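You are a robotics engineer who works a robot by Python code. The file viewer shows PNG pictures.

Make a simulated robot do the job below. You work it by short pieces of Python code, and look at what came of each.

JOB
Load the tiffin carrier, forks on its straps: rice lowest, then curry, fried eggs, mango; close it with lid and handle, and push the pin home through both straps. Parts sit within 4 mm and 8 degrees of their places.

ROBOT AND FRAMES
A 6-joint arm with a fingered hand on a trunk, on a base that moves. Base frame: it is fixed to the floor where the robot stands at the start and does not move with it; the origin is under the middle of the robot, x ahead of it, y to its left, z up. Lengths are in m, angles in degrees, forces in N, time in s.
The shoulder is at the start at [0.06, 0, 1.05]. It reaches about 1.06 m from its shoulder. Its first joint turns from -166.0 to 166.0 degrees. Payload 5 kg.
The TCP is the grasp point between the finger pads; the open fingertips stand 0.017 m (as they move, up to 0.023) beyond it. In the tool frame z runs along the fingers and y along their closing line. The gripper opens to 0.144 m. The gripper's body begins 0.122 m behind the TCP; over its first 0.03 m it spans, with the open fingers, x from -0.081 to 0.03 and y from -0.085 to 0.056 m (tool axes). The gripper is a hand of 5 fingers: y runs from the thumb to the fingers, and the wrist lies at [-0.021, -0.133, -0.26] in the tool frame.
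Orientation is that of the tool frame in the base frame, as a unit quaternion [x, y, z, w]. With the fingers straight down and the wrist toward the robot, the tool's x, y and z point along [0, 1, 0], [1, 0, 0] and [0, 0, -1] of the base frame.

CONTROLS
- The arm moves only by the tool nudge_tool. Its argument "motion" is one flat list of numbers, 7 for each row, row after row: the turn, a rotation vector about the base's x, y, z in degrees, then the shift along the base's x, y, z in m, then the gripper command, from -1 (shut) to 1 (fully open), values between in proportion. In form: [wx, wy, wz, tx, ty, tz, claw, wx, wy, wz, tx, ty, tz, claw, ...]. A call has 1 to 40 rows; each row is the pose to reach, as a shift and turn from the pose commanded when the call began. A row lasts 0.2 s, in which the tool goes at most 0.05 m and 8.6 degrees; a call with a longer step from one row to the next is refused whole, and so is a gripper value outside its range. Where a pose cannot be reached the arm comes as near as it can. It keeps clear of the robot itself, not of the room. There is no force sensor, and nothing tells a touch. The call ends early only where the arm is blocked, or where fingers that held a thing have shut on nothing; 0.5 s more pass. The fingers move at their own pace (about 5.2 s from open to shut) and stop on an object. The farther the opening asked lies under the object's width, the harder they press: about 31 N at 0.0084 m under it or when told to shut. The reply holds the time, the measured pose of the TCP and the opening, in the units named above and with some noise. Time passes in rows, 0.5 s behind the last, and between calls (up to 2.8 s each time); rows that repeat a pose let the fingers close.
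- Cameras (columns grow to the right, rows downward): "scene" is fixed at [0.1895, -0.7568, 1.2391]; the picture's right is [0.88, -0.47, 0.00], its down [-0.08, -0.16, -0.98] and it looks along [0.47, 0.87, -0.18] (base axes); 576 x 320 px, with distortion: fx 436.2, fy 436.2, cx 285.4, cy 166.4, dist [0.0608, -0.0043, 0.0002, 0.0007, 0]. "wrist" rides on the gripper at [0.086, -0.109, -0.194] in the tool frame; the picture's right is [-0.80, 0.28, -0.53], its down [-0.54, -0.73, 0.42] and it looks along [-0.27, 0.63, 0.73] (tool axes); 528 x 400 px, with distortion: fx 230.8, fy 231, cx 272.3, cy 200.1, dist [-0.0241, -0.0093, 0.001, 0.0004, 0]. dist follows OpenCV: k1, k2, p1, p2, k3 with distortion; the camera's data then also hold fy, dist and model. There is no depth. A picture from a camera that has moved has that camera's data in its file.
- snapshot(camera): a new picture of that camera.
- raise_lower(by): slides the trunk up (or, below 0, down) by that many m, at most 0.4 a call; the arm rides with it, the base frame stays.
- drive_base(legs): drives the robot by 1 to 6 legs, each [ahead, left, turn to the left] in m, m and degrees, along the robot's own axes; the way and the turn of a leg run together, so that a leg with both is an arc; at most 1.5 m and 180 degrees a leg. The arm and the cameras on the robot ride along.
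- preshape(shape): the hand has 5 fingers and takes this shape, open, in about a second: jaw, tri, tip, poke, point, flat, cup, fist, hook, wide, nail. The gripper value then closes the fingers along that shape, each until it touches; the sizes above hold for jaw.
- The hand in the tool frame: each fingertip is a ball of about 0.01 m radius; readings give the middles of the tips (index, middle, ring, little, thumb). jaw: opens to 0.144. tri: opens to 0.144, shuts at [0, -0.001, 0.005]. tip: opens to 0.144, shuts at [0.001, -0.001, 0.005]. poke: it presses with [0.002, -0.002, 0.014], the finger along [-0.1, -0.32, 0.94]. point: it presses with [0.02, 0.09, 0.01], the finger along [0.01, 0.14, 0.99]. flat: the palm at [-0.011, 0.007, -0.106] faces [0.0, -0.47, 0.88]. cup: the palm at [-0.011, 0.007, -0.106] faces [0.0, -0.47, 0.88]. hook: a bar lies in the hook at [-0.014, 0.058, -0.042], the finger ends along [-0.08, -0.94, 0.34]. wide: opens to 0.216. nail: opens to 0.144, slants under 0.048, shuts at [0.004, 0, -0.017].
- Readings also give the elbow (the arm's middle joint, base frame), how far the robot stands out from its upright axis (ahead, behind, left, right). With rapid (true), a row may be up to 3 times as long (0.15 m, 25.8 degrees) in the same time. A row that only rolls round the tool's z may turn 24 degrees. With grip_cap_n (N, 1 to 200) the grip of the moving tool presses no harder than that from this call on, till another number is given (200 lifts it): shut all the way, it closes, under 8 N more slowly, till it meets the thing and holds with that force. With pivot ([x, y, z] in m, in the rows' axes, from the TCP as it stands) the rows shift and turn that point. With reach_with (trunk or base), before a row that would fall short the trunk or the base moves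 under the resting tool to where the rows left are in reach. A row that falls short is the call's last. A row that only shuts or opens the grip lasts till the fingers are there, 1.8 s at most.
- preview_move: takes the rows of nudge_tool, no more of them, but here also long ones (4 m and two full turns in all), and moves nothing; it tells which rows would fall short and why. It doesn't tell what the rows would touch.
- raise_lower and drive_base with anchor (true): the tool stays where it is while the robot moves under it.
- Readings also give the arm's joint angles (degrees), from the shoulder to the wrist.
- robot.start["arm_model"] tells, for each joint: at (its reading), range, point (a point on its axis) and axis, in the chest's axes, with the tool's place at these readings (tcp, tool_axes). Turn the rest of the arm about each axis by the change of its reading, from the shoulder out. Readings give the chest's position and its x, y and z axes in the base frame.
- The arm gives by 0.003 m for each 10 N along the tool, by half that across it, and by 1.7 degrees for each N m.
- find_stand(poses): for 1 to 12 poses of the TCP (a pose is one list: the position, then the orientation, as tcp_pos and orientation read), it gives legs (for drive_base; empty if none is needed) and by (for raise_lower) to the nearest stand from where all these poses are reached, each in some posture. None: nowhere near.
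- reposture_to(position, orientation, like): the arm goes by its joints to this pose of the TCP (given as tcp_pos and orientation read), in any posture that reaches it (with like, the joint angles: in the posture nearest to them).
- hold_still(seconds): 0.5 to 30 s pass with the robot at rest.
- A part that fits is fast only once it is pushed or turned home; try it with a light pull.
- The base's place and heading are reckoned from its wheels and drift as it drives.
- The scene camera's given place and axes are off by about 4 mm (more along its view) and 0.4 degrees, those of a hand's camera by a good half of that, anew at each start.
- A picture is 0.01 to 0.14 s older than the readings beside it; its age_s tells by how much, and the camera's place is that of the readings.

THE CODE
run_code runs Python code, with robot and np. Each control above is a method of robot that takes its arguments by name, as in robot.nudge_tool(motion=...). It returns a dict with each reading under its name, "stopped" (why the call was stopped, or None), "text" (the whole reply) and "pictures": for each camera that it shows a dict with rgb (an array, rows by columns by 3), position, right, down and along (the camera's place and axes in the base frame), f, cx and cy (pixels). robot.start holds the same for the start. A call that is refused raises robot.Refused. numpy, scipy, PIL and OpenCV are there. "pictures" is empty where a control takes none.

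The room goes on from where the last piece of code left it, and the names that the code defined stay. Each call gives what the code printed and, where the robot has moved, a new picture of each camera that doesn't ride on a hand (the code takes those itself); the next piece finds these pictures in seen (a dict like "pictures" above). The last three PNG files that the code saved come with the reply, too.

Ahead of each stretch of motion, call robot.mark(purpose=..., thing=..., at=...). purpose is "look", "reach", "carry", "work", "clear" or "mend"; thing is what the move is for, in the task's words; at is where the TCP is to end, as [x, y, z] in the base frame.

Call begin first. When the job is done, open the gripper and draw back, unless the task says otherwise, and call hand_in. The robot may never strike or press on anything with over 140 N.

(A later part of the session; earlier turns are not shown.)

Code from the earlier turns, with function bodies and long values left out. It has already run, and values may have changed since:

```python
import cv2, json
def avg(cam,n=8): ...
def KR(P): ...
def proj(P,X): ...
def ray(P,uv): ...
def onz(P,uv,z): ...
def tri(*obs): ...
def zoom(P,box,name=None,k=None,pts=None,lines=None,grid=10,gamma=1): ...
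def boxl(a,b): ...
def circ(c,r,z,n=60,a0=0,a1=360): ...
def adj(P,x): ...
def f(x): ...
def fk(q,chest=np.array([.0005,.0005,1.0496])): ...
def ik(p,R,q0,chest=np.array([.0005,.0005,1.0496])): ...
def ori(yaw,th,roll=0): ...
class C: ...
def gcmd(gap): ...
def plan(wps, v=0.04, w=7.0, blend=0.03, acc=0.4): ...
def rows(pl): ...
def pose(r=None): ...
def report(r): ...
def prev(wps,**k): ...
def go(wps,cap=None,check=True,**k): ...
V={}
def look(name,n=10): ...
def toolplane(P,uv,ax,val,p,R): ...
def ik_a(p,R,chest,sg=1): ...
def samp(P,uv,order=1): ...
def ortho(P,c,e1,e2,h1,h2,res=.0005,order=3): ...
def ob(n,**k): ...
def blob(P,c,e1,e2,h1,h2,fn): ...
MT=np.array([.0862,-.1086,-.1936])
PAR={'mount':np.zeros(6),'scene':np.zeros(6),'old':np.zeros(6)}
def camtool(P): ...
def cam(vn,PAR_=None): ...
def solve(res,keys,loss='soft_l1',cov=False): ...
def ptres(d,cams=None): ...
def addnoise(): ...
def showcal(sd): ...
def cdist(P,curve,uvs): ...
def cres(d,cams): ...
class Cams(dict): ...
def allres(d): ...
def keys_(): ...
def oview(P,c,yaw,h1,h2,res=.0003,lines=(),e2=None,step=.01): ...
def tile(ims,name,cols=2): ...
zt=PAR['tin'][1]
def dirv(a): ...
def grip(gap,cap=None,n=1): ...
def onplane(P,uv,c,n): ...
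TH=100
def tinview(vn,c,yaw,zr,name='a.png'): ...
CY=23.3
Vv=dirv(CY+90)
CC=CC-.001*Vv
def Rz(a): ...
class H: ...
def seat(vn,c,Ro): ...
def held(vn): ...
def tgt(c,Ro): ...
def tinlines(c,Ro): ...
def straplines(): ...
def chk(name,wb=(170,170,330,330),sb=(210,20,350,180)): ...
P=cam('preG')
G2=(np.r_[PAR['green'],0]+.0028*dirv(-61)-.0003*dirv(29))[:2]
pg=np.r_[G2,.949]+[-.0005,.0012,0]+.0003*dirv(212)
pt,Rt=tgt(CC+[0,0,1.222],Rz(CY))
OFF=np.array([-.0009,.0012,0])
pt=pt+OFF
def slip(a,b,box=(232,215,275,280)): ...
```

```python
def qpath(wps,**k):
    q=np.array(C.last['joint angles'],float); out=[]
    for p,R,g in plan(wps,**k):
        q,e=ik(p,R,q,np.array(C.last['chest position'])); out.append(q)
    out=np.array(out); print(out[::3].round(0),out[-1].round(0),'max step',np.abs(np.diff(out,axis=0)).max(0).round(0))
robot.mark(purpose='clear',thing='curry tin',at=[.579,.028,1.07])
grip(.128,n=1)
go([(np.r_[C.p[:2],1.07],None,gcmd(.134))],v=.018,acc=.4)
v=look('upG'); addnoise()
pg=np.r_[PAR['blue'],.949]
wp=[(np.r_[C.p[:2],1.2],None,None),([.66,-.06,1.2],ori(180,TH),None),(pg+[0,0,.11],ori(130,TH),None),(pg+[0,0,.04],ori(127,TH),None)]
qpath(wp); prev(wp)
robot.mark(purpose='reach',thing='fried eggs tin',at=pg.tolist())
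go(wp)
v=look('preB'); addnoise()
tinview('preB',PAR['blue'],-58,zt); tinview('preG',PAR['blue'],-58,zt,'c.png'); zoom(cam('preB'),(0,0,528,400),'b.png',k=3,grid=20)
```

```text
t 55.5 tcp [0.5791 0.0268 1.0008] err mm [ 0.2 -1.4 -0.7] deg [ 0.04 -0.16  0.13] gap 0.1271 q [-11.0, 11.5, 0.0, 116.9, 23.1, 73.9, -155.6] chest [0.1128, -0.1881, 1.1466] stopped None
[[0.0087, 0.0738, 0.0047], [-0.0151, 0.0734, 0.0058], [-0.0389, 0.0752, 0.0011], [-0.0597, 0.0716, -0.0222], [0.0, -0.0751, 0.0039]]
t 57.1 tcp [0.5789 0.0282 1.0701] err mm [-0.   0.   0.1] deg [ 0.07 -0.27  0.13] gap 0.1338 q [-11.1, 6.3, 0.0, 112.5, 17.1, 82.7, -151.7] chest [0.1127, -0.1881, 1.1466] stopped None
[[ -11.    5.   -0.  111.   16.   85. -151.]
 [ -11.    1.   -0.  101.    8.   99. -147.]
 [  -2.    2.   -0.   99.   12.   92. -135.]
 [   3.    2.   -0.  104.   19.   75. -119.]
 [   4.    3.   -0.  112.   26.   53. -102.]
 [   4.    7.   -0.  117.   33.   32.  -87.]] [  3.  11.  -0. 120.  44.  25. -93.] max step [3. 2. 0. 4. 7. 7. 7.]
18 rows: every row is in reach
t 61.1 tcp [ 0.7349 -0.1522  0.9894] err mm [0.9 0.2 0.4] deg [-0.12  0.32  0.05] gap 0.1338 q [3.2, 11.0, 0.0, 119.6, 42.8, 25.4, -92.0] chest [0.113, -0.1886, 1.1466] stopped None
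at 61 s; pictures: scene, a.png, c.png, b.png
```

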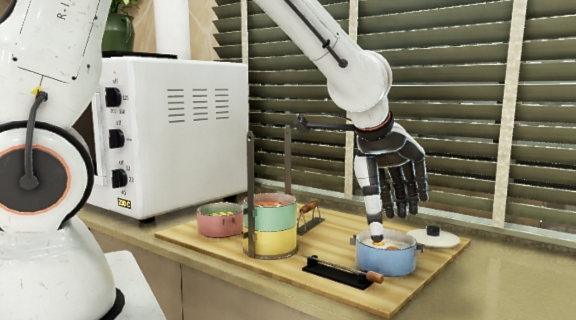

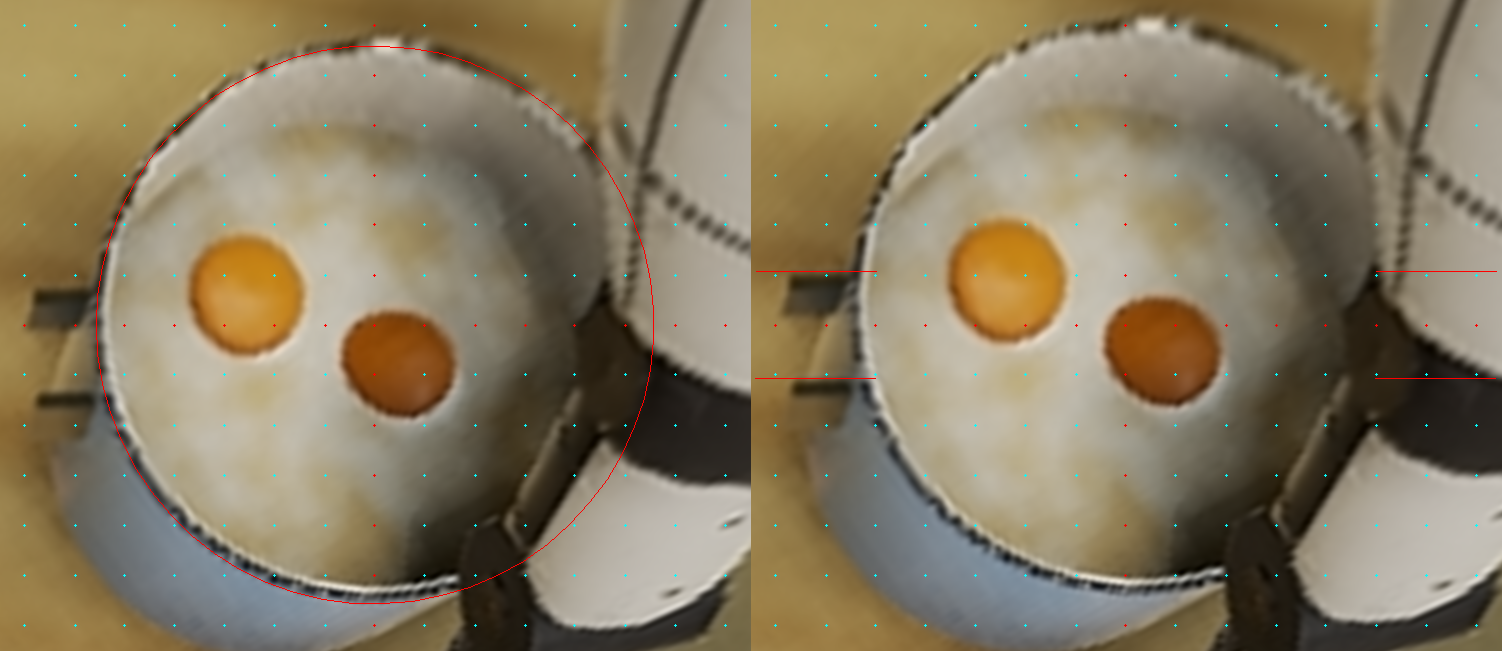

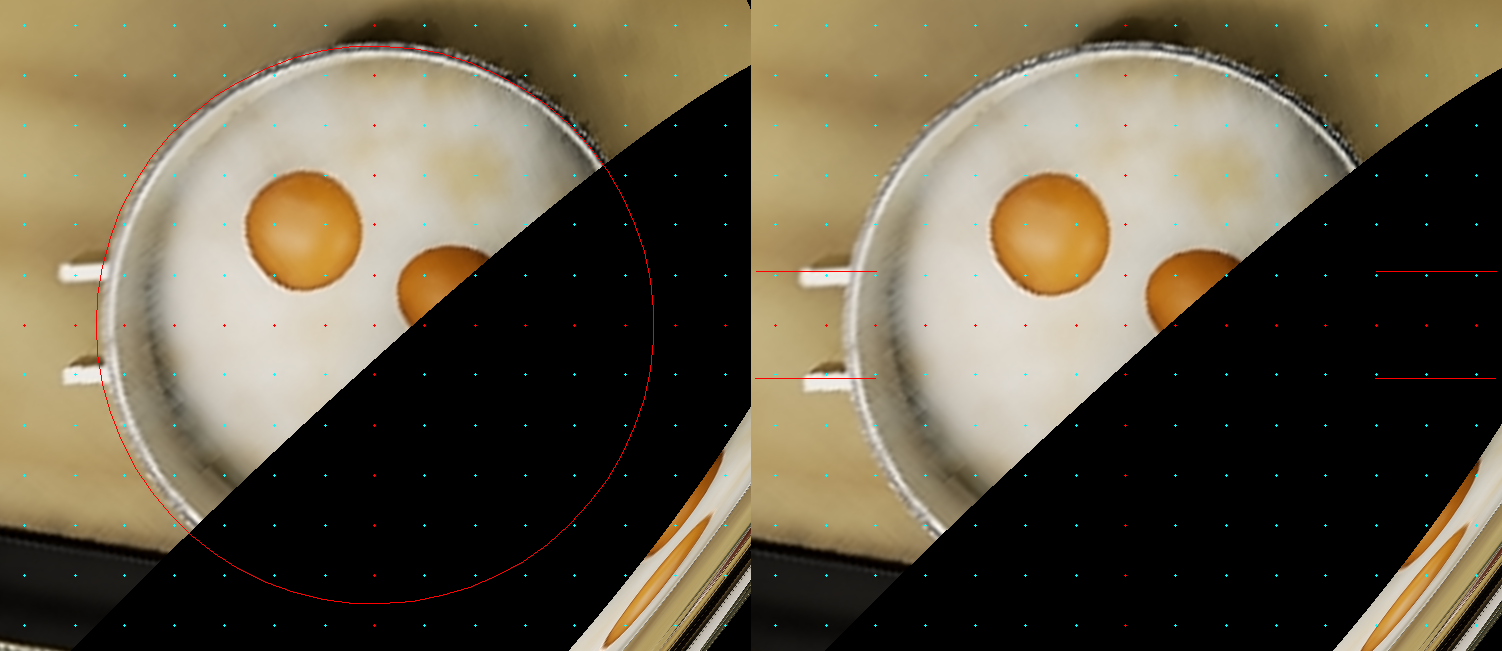

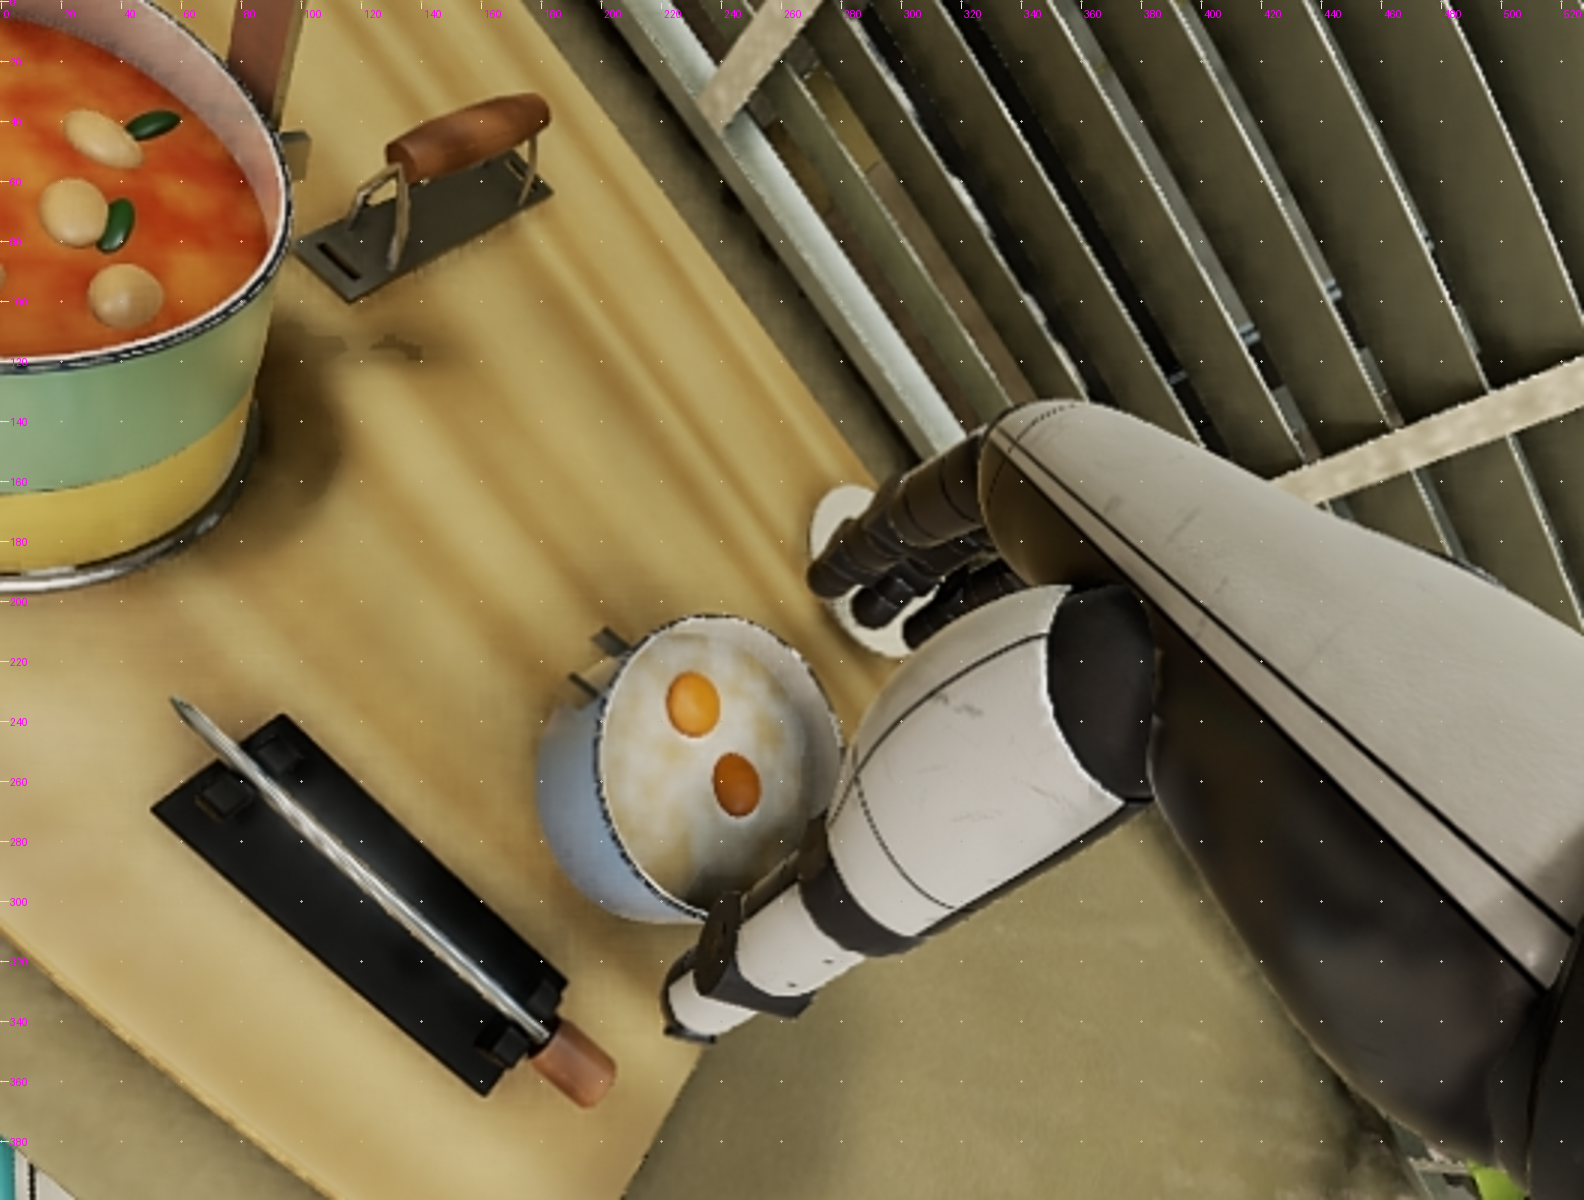

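```python
B2=(np.r_[PAR['blue'],0]+.0012*dirv(32)+.0003*dirv(-58))[:2]
pg=np.r_[B2,.9485]+[-.0007,0,0]-.0003*dirv(128)
go([(pg+[0,0,.015],ori(128.5,TH),gcmd(.128)),(pg,None,gcmd(.122))],v=.012,cap=8,blend=.01)
r=grip(.102,cap=7.5,n=2)
v=look('gB'); addnoise(); tinview('gB',B2,-55.5,zt)
```

```text
t 62.6 tcp [ 0.7359 -0.1538  0.9481] err mm [ 1.2 -1.5 -0.4] deg [-0.23 -0.22 -0.29] gap 0.1237 q [3.7, 15.3, 0.0, 120.9, 57.5, 22.6, -107.6] chest [0.113, -0.1886, 1.1466] stopped None
t 64.6 tcp [ 0.7357 -0.1538  0.9484] err mm [ 1.  -1.5 -0.1] deg [-0.28 -0.32 -0.29] gap 0.1049 q [3.6, 15.4, 0.0, 121.0, 57.9, 22.5, -107.8] chest [0.1131, -0.1886, 1.1466] stopped None
[[0.0089, 0.0642, 0.006], [-0.0151, 0.0626, 0.0061], [-0.0395, 0.0577, -0.0004], [-0.0593, 0.0596, -0.0169], [0.0, -0.0638, 0.0041]]
at 65 s; pictures: scene, a.png
```

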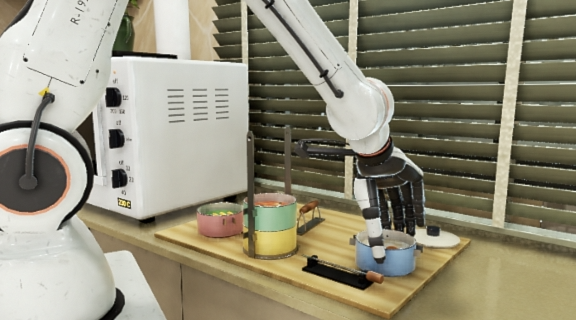

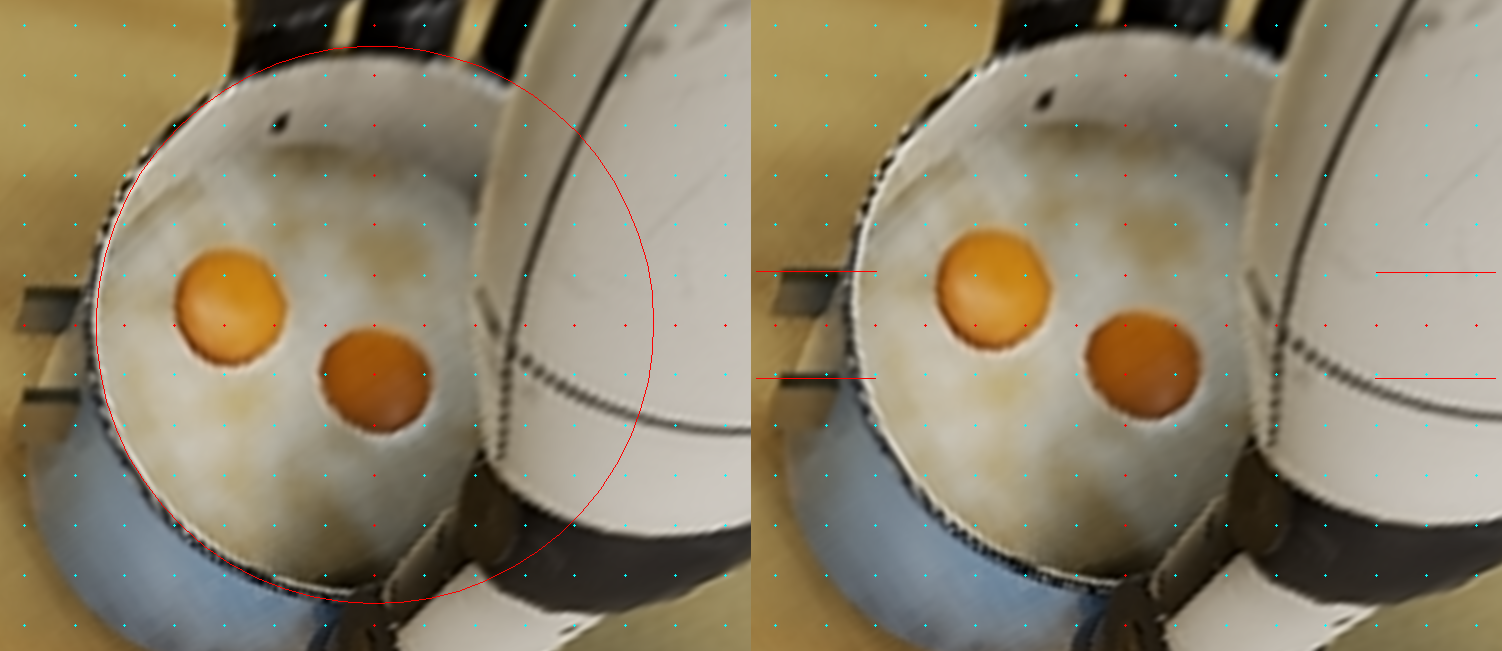

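```python
seat('gB',np.r_[B2,zt]-.002*dirv(-55.5),Rz(-55.7))
pt,Rt=tgt(CC+[0,0,1.222],Rz(CY)); OFF=np.array([-.0006,.0012,0]); pt=pt+OFF
robot.mark(purpose='carry',thing='fried eggs tin',at=[pt[0],pt[1],1.052])
go([(C.p+[0,0,.05],ori(131,TH),None),([.70,-.115,1.18],ori(162,TH),None),([.65,-.055,1.236],ori(184,TH),None),(pt+[0,0,.014],Rt,None),(pt,None,None)],v=.033,blend=.025,acc=.2)
chk('tB',wb=(170,170,330,330),sb=(210,20,350,180)); slip('gB','tB')
```

```text
seat [ 0.001   0.0006 -0.0067]
t 69.4 tcp [0.5817 0.0283 1.216 ] err mm [-0.2 -1.3  0.4] deg [-0.06 -0.07 -0.3 ] gap 0.106 q [-11.0, 0.8, 0.0, 97.9, 6.4, 102.3, -146.2] chest [0.1128, -0.1881, 1.1466] stopped None
u,v mm 0.1 -1.2 z 1.2216 rot [-0.1  0.  -0.3]
slip px [0 0] 0.85
at 69 s; pictures: scene, a.png, b.png
```

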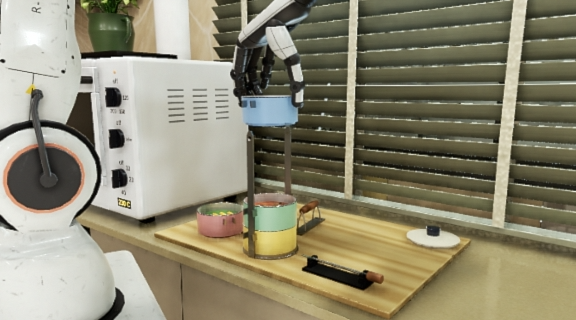

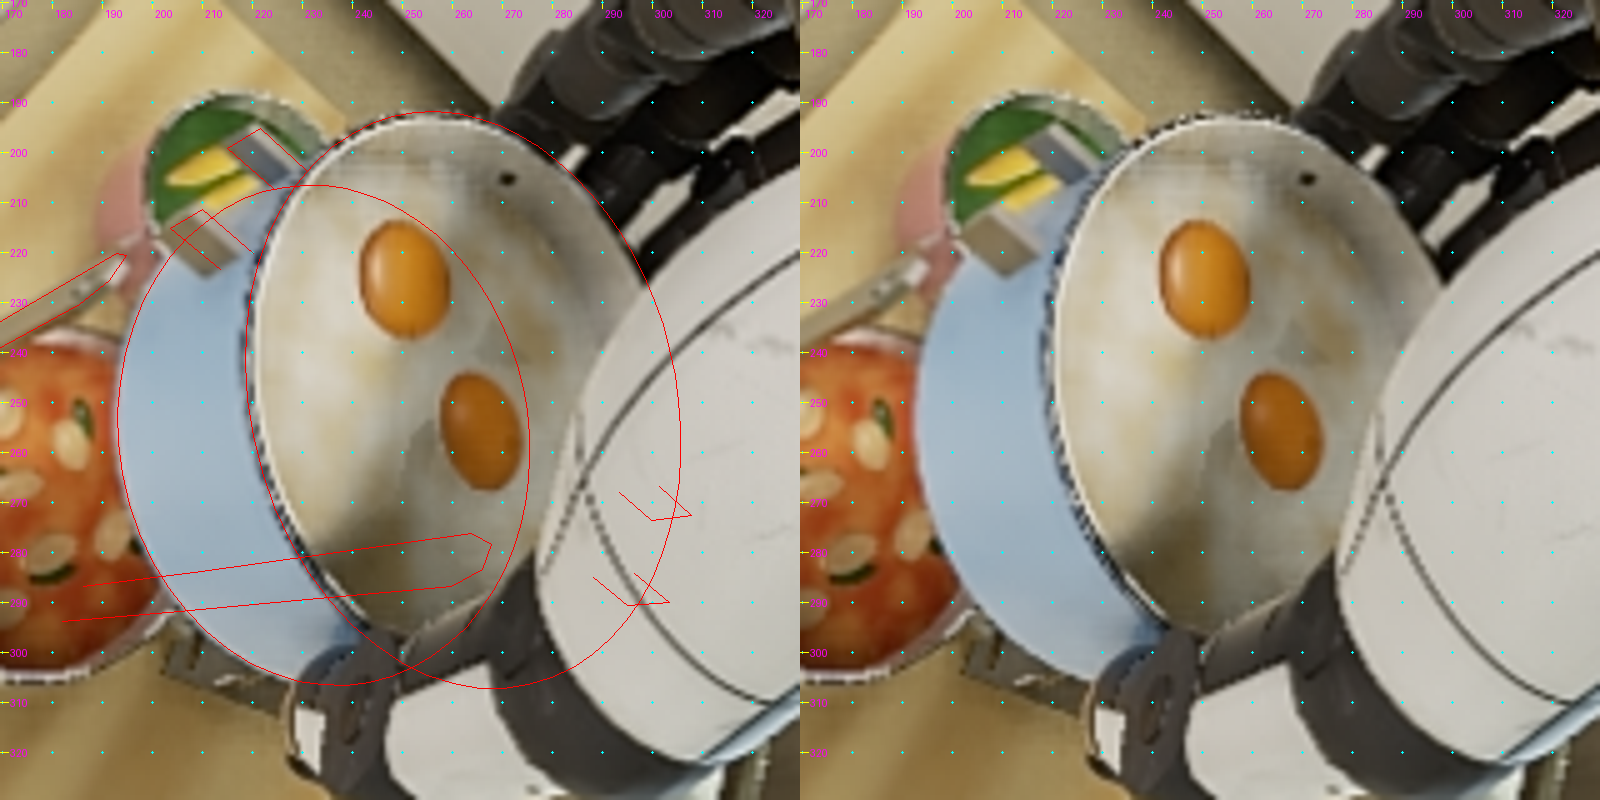

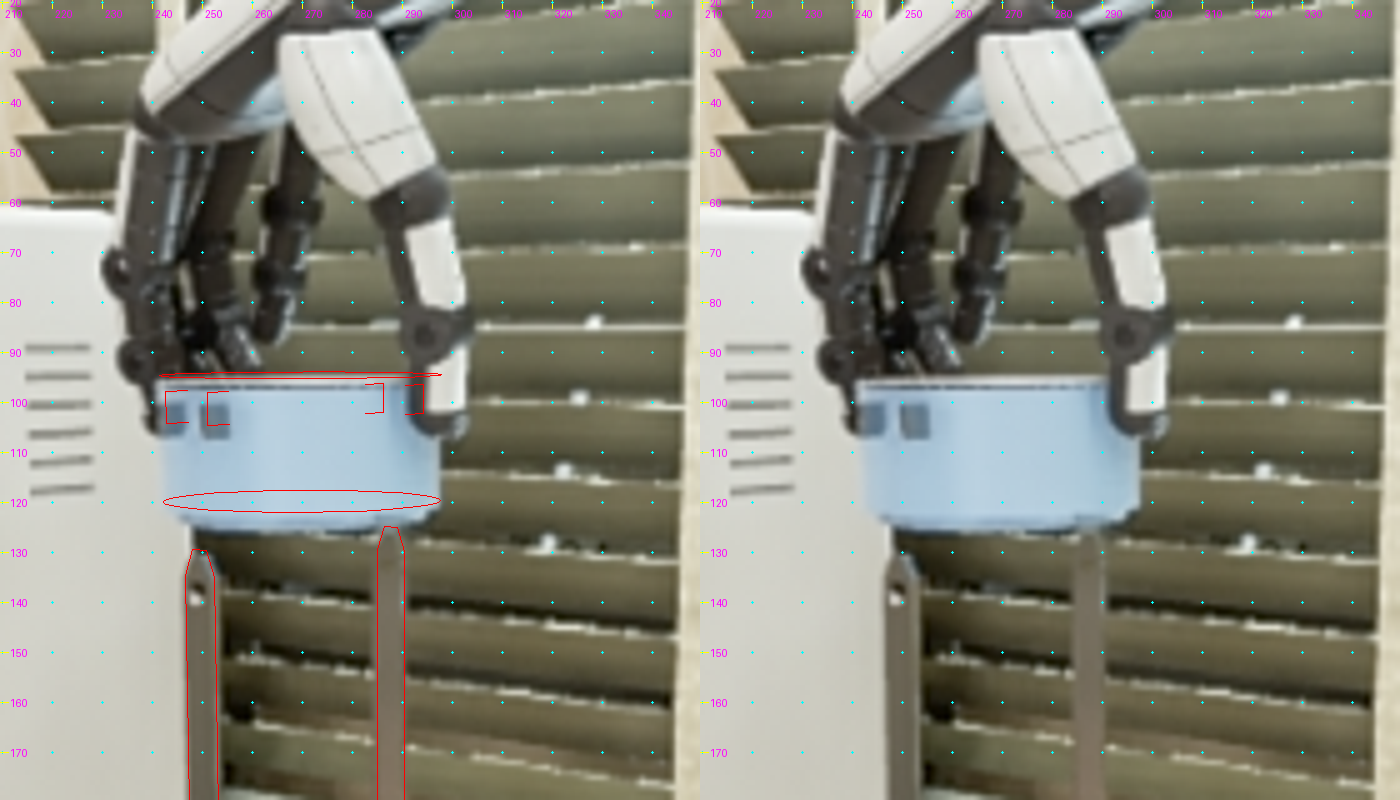

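```python
go([(C.p+.0008*Vv+[0,0,-.01],None,None),(np.r_[C.p[:2]+.0008*Vv[:2],1.135],None,None)],v=.012,blend=0)
chk('tB2'); assert slip('tB','tB2')
go([(np.r_[C.p[:2],1.052],None,None)],v=.014,acc=.3)
chk('tB3',sb=(220,110,330,270)); slip('tB','tB3')
```

```text
t 71.7 tcp [0.5828 0.0288 1.1355] err mm [ 1.2 -1.6  0.5] deg [-0.08  0.05 -0.43] gap 0.106 q [-11.1, 2.9, 0.0, 107.0, 12.5, 90.7, -148.3] chest [0.1128, -0.1881, 1.1466] stopped None
u,v mm -0.1 0.2 z 1.1415 rot [-0.2  0.1 -0.4]
slip px [0 0] 0.94
t 73.8 tcp [0.5827 0.0302 1.0533] err mm [ 1.1 -0.2  1.3] deg [-0.08  0.05 -0.43] gap 0.1059 q [-11.1, 7.5, 0.0, 113.7, 19.2, 79.8, -151.9] chest [0.1129, -0.1882, 1.1467] stopped None
u,v mm -0.9 0.5 z 1.0588 rot [-0.1  0.1 -0.3]
slip px [0 0] 0.9
at 74 s; pictures: scene, a.png, b.png
```

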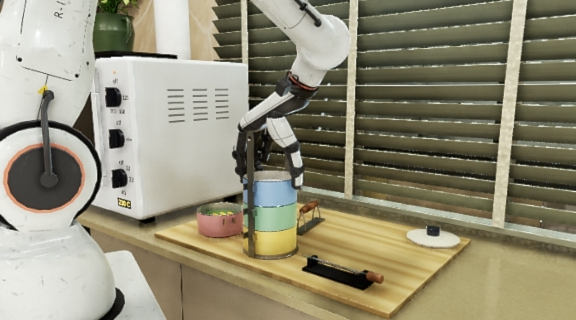

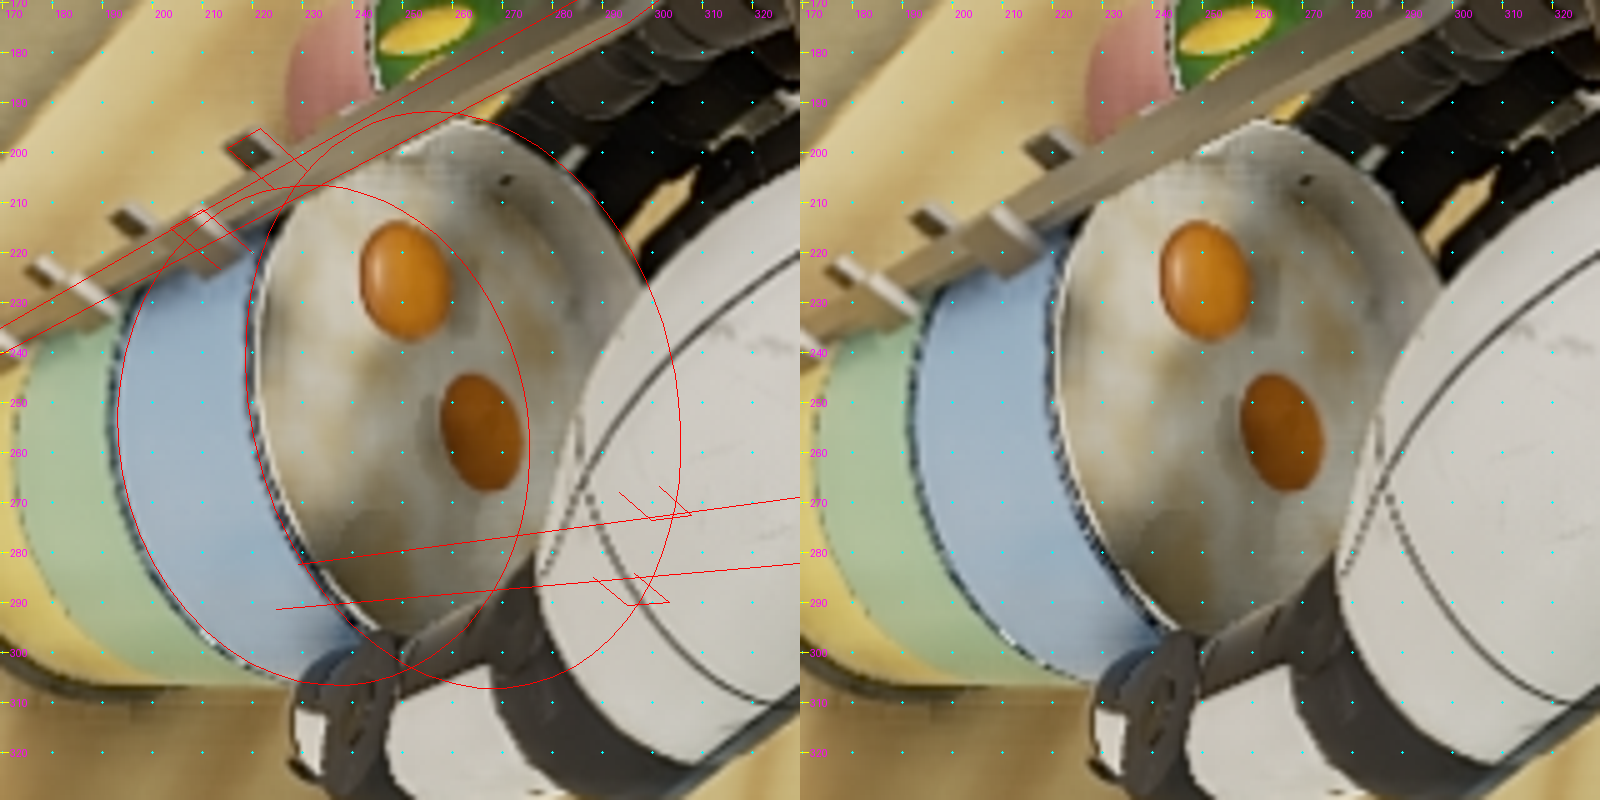

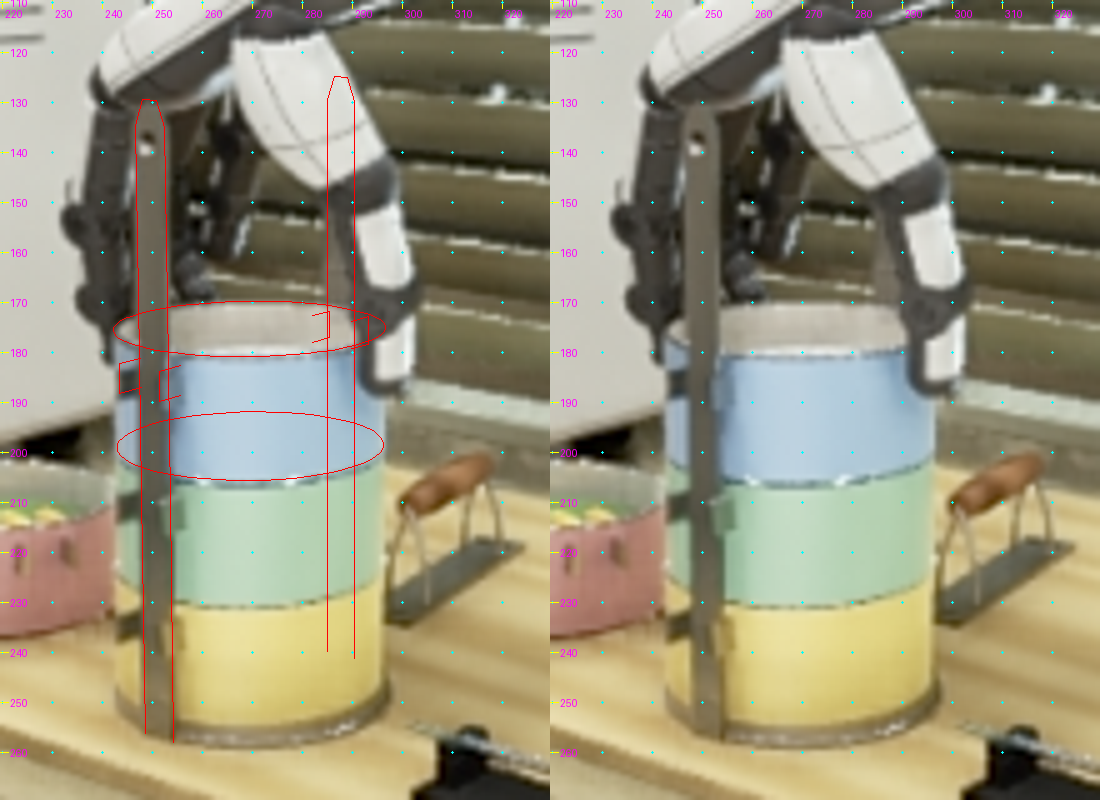

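```python
robot.mark(purpose='clear',thing='fried eggs tin',at=[.582,.03,1.19])
C.g0=C.g
r=robot.nudge_tool(motion=[0,0,0,0,0,-.0008,C.g,0,0,0,0,0,-.0008,gcmd(.128)]); C.p=C.p+[0,0,-.0008]; C.g=gcmd(.128); C.last=r; report(r)
pg=np.r_[PAR['pink'],.949]
wp=[(np.r_[C.p[:2],1.2],None,gcmd(.134)),([.55,.13,1.205],ori(145,TH),None),(pg+[0,0,.235],ori(112,TH),None),(pg+[0,0,.16],ori(107,TH),None),(pg+[0,0,.04],None,None)]
qpath(wp); prev(wp)
for p,R,g in plan(wp)[::2]:
    cm=p+R@MT; wr=p+R@np.array([-.021,-.133,-.26]); print(p.round(3),'cam->oven',round((PAR['vent00']-cm)@Vv,3),'wrist->oven',round((PAR['vent00']-wr)@Vv,3),'tips v',((np.array(C.last['fingertips'])@R.T+p-CC)@Vv).min().round(3))
```

```text
t 75.4 tcp [0.5829 0.0292 1.0517] err mm [ 1.3 -1.2  0.5] deg [-0.06 -0.07 -0.3 ] gap 0.1277 q [-11.1, 7.6, 0.0, 113.8, 19.4, 79.5, -151.9] chest [0.1127, -0.1881, 1.1466] stopped None
[[ -11.    7.   -0.  113.   18.   82. -151.]
 [ -11.    2.   -0.  103.    9.   97. -147.]
 [ -15.   -6.   -0.  107.   15.   83. -123.]
 [ -24.  -12.   -0.  113.   14.   63.  -89.]
 [ -36.  -15.   -0.  115.   -4.   49.  -44.]
 [ -49.  -11.    0.  113.  -35.   52.    5.]
 [ -58.   -3.   -0.  111.  -54.   61.   36.]
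 [ -58.    4.   -0.  120.  -61.   49.   58.]] [-58.   9.  -0. 123. -66.  44.  68.] max step [ 5.  3.  0.  4. 11.  7. 17.]
24 rows: every row is in reach
[0.582 0.03  1.068] cam->oven 0.474 wrist->oven 0.492 tips v -0.074
[0.582 0.03  1.139] cam->oven 0.474 wrist->oven 0.492 tips v -0.074
[0.58  0.035 1.199] cam->oven 0.462 wrist->oven 0.485 tips v -0.069
[0.573 0.058 1.201] cam->oven 0.408 wrist->oven 0.453 tips v -0.045
[0.566 0.08  1.202] cam->oven 0.349 wrist->oven 0.413 tips v -0.016
[0.559 0.102 1.204] cam->oven 0.287 wrist->oven 0.367 tips v 0.018
[0.552 0.124 1.205] cam->oven 0.226 wrist->oven 0.317 tips v 0.054
[0.544 0.149 1.198] cam->oven 0.163 wrist->oven 0.259 tips v 0.097
[0.536 0.175 1.19 ] cam->oven 0.103 wrist->oven 0.2 tips v 0.108
[0.53  0.192 1.155] cam->oven 0.064 wrist->oven 0.157 tips v 0.112
[0.53  0.192 1.077] cam->oven 0.059 wrist->oven 0.15 tips v 0.108
[0.53  0.192 1.005] cam->oven 0.059 wrist->oven 0.15 tips v 0.108
at 75 s; pictures: scene
```

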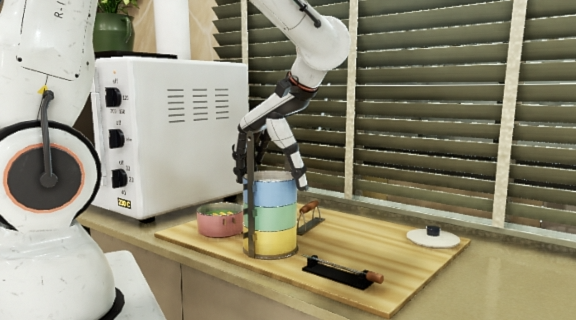

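```python
robot.mark(purpose='reach',thing='mango tin',at=pg.tolist())
go(wp,blend=.02)
v=look('preP'); addnoise()
tinview('preP',PAR['pink'],-93,zt); zoom(cam('preP'),(0,0,528,400),'b.png',k=3,grid=20)
```

```text
t 80.6 tcp [0.531  0.1901 0.9874] err mm [ 0.6 -1.6 -1.6] deg [-0.24 -0.08  0.23] gap 0.1333 q [-58.4, 8.8, 0.0, 122.7, -66.6, 43.8, 68.5] chest [0.1121, -0.1862, 1.1469] stopped None
at 81 s; pictures: scene, a.png, b.png
```

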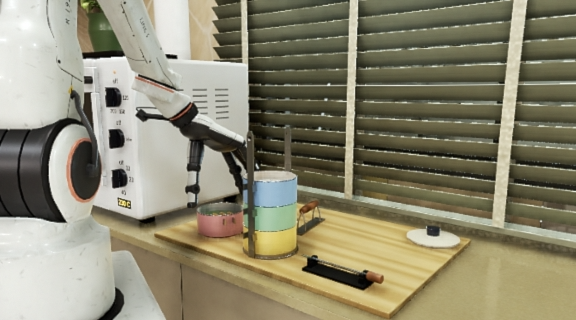

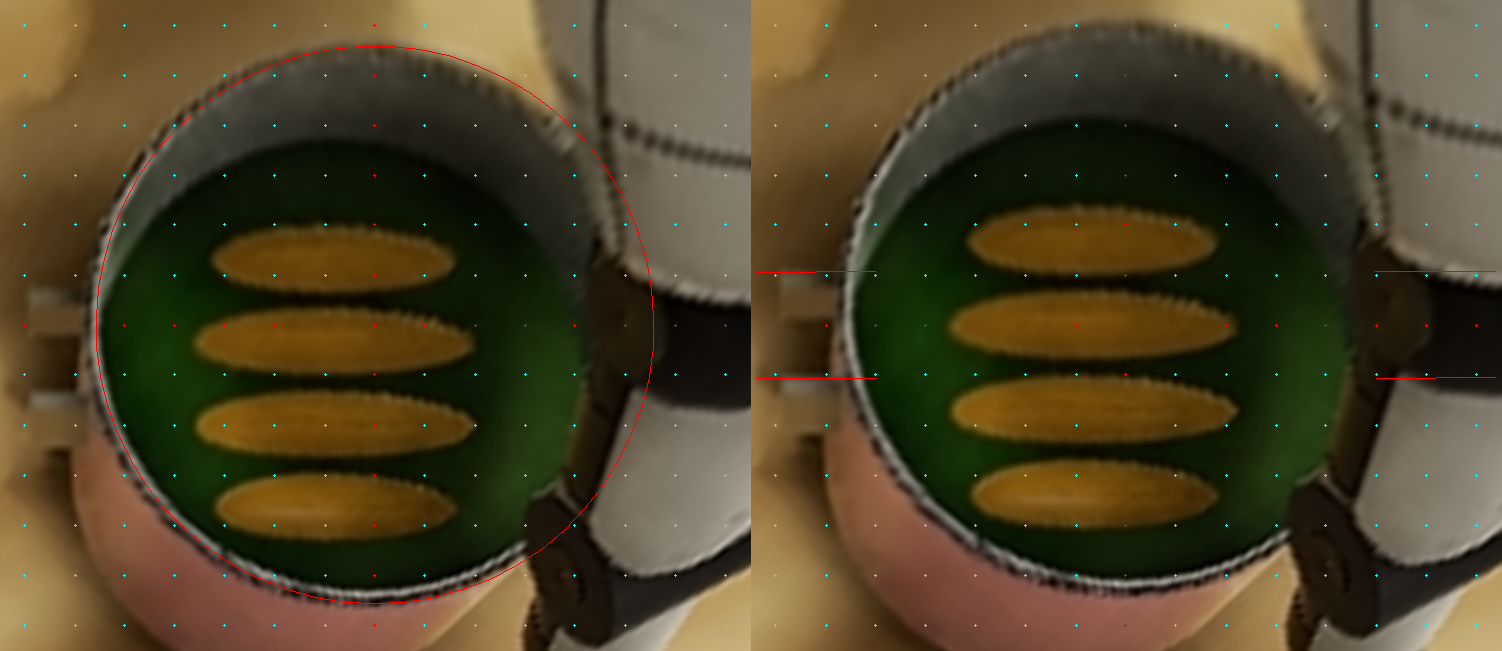

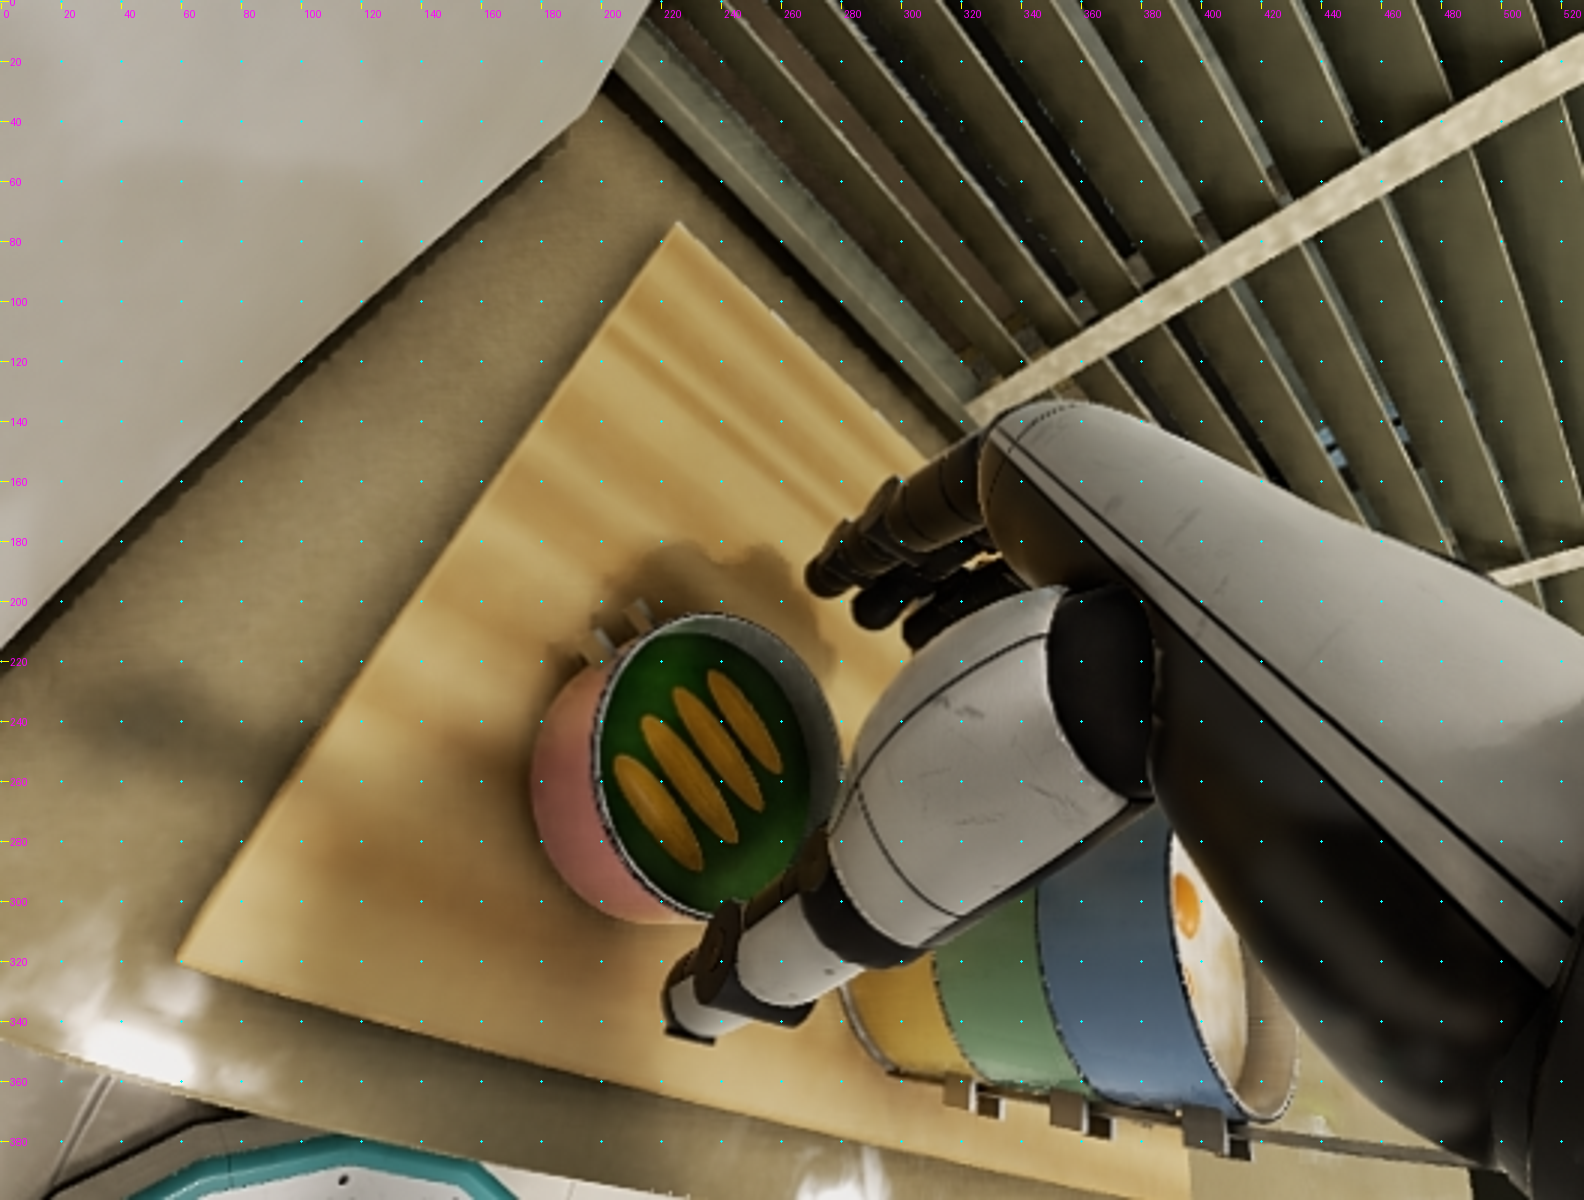

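```python
P2=(np.r_[PAR['pink'],0]+.0016*dirv(87))[:2]
pg=np.r_[P2,.9495]+[-.0005,.0012,0]
go([(pg+[0,0,.015],None,gcmd(.128)),(pg,None,gcmd(.122))],v=.012,cap=8,blend=.01)
r=grip(.102,cap=7.5,n=2)
v=look('gP'); addnoise(); tinview('gP',P2,-93,zt)
```

```text
t 82.1 tcp [0.5308 0.1947 0.95  ] err mm [0.8 0.2 0.5] deg [-0.08 -0.06  0.23] gap 0.126 q [-58.6, 13.2, 0.0, 123.6, -71.9, 40.6, 77.1] chest [0.1121, -0.1862, 1.1469] stopped None
t 83.5 tcp [0.5305 0.1932 0.9492] err mm [ 0.5 -1.3 -0.3] deg [-0.15 -0.15  0.23] gap 0.1061 q [-58.6, 13.3, 0.0, 123.7, -72.2, 40.6, 77.6] chest [0.1122, -0.1861, 1.1469] stopped None
[[0.009, 0.0637, 0.0057], [-0.0162, 0.0631, 0.0063], [-0.0385, 0.059, 0.0], [-0.0614, 0.0605, -0.0183], [0.0002, -0.0637, 0.0035]]
at 84 s; pictures: scene, a.png
```

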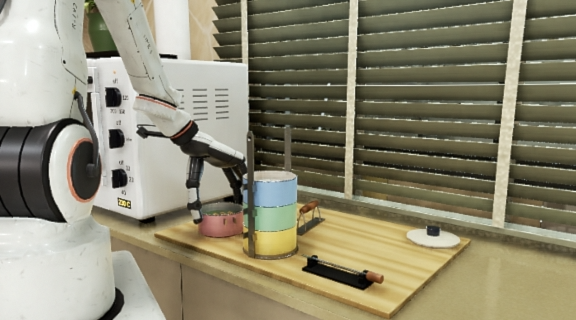

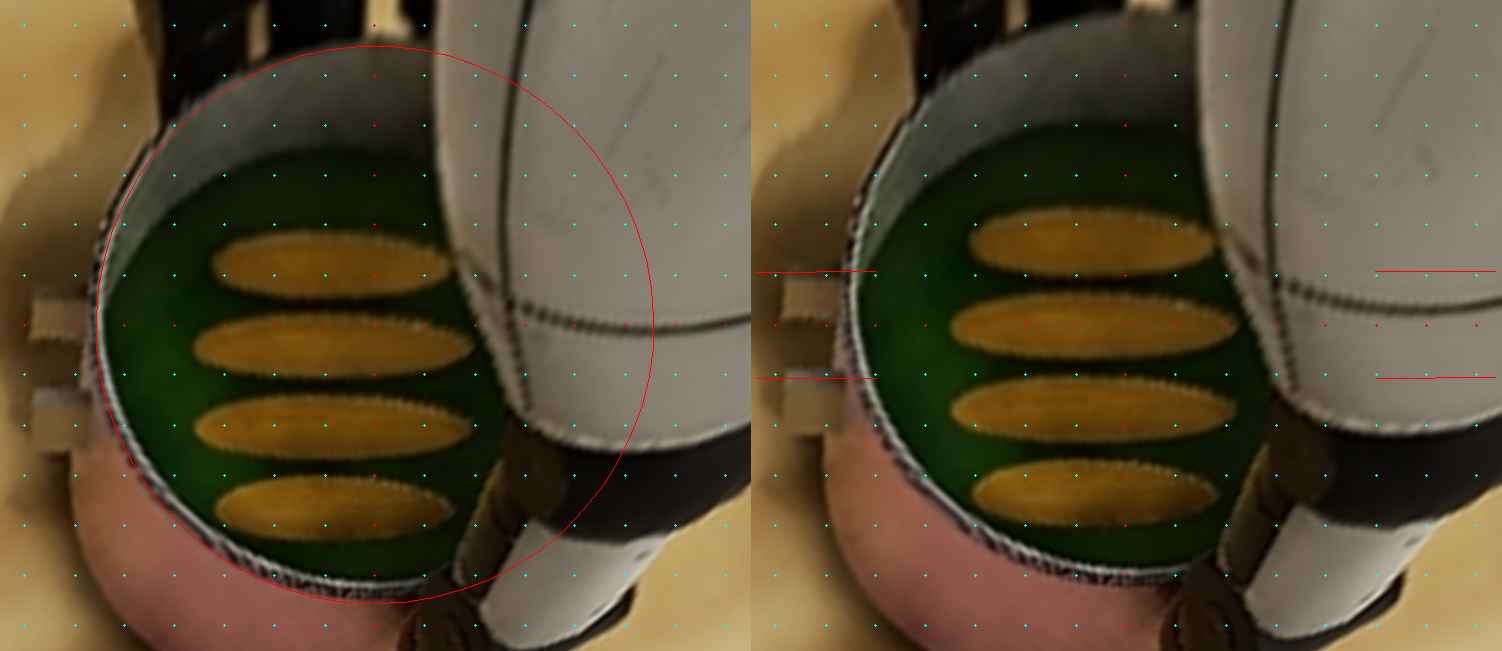

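```python
seat('gP',np.r_[P2,zt]+.0013*dirv(-3)+.0005*dirv(87),Rz(87.6))
pt,Rt=tgt(CC+[0,0,1.222],Rz(CY)); pt=pt+[-.0005,.001,0]
wp=[(C.p+[0,0,.05],None,None),([.535,.18,1.19],ori(100,TH),None),([.548,.135,1.238],ori(80,TH),None),(pt+[0,0,.014],Rt,None),(pt,None,None)]
kw=dict(v=.033,blend=.025,acc=.2)
qpath(wp,**kw)
m=min((PAR['vent00']-(p+R@MT))@Vv for p,R,g in plan(wp,**kw)); print(m); assert m>.05
robot.mark(purpose='carry',thing='mango tin',at=[pt[0],pt[1],1.104])
go(wp,**kw)
chk('tP',wb=(170,170,330,330),sb=(210,20,350,180)); slip('gP','tP')
```

```text
seat [-0.002   0.0011 -0.0041]
[[-58.  13.   0. 124. -71.  41.  76.]
 [-58.   6.   0. 121. -63.  47.  63.]
 [-58.  -0.   0. 114. -58.  61.  48.]
 [-58.  -3.   0. 104. -60.  78.  39.]
 [-55.  -1.   0.  97. -68.  97.  42.]
 [-49.   2.  -0.  95. -73. 109.  48.]
 [-45.   3.  -0.  94. -74. 114.  53.]] [-45.   3.  -0.  95. -74. 113.  53.] max step [2. 3. 0. 4. 3. 7. 6.]
0.056371428662557364
t 88.0 tcp [0.581  0.0284 1.2184] err mm [ 1.1 -2.3  0.8] deg [-0.06 -0.08 -0.19] gap 0.107 q [-44.7, 3.4, 0.0, 94.8, -74.1, 113.2, 53.3] chest [0.1124, -0.1865, 1.1469] stopped None
u,v mm 0.6 1.0 z 1.2223 rot [-0.  -0.  -0.2]
slip px [0 1] 0.84
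at 88 s; pictures: scene, a.png, b.png
```

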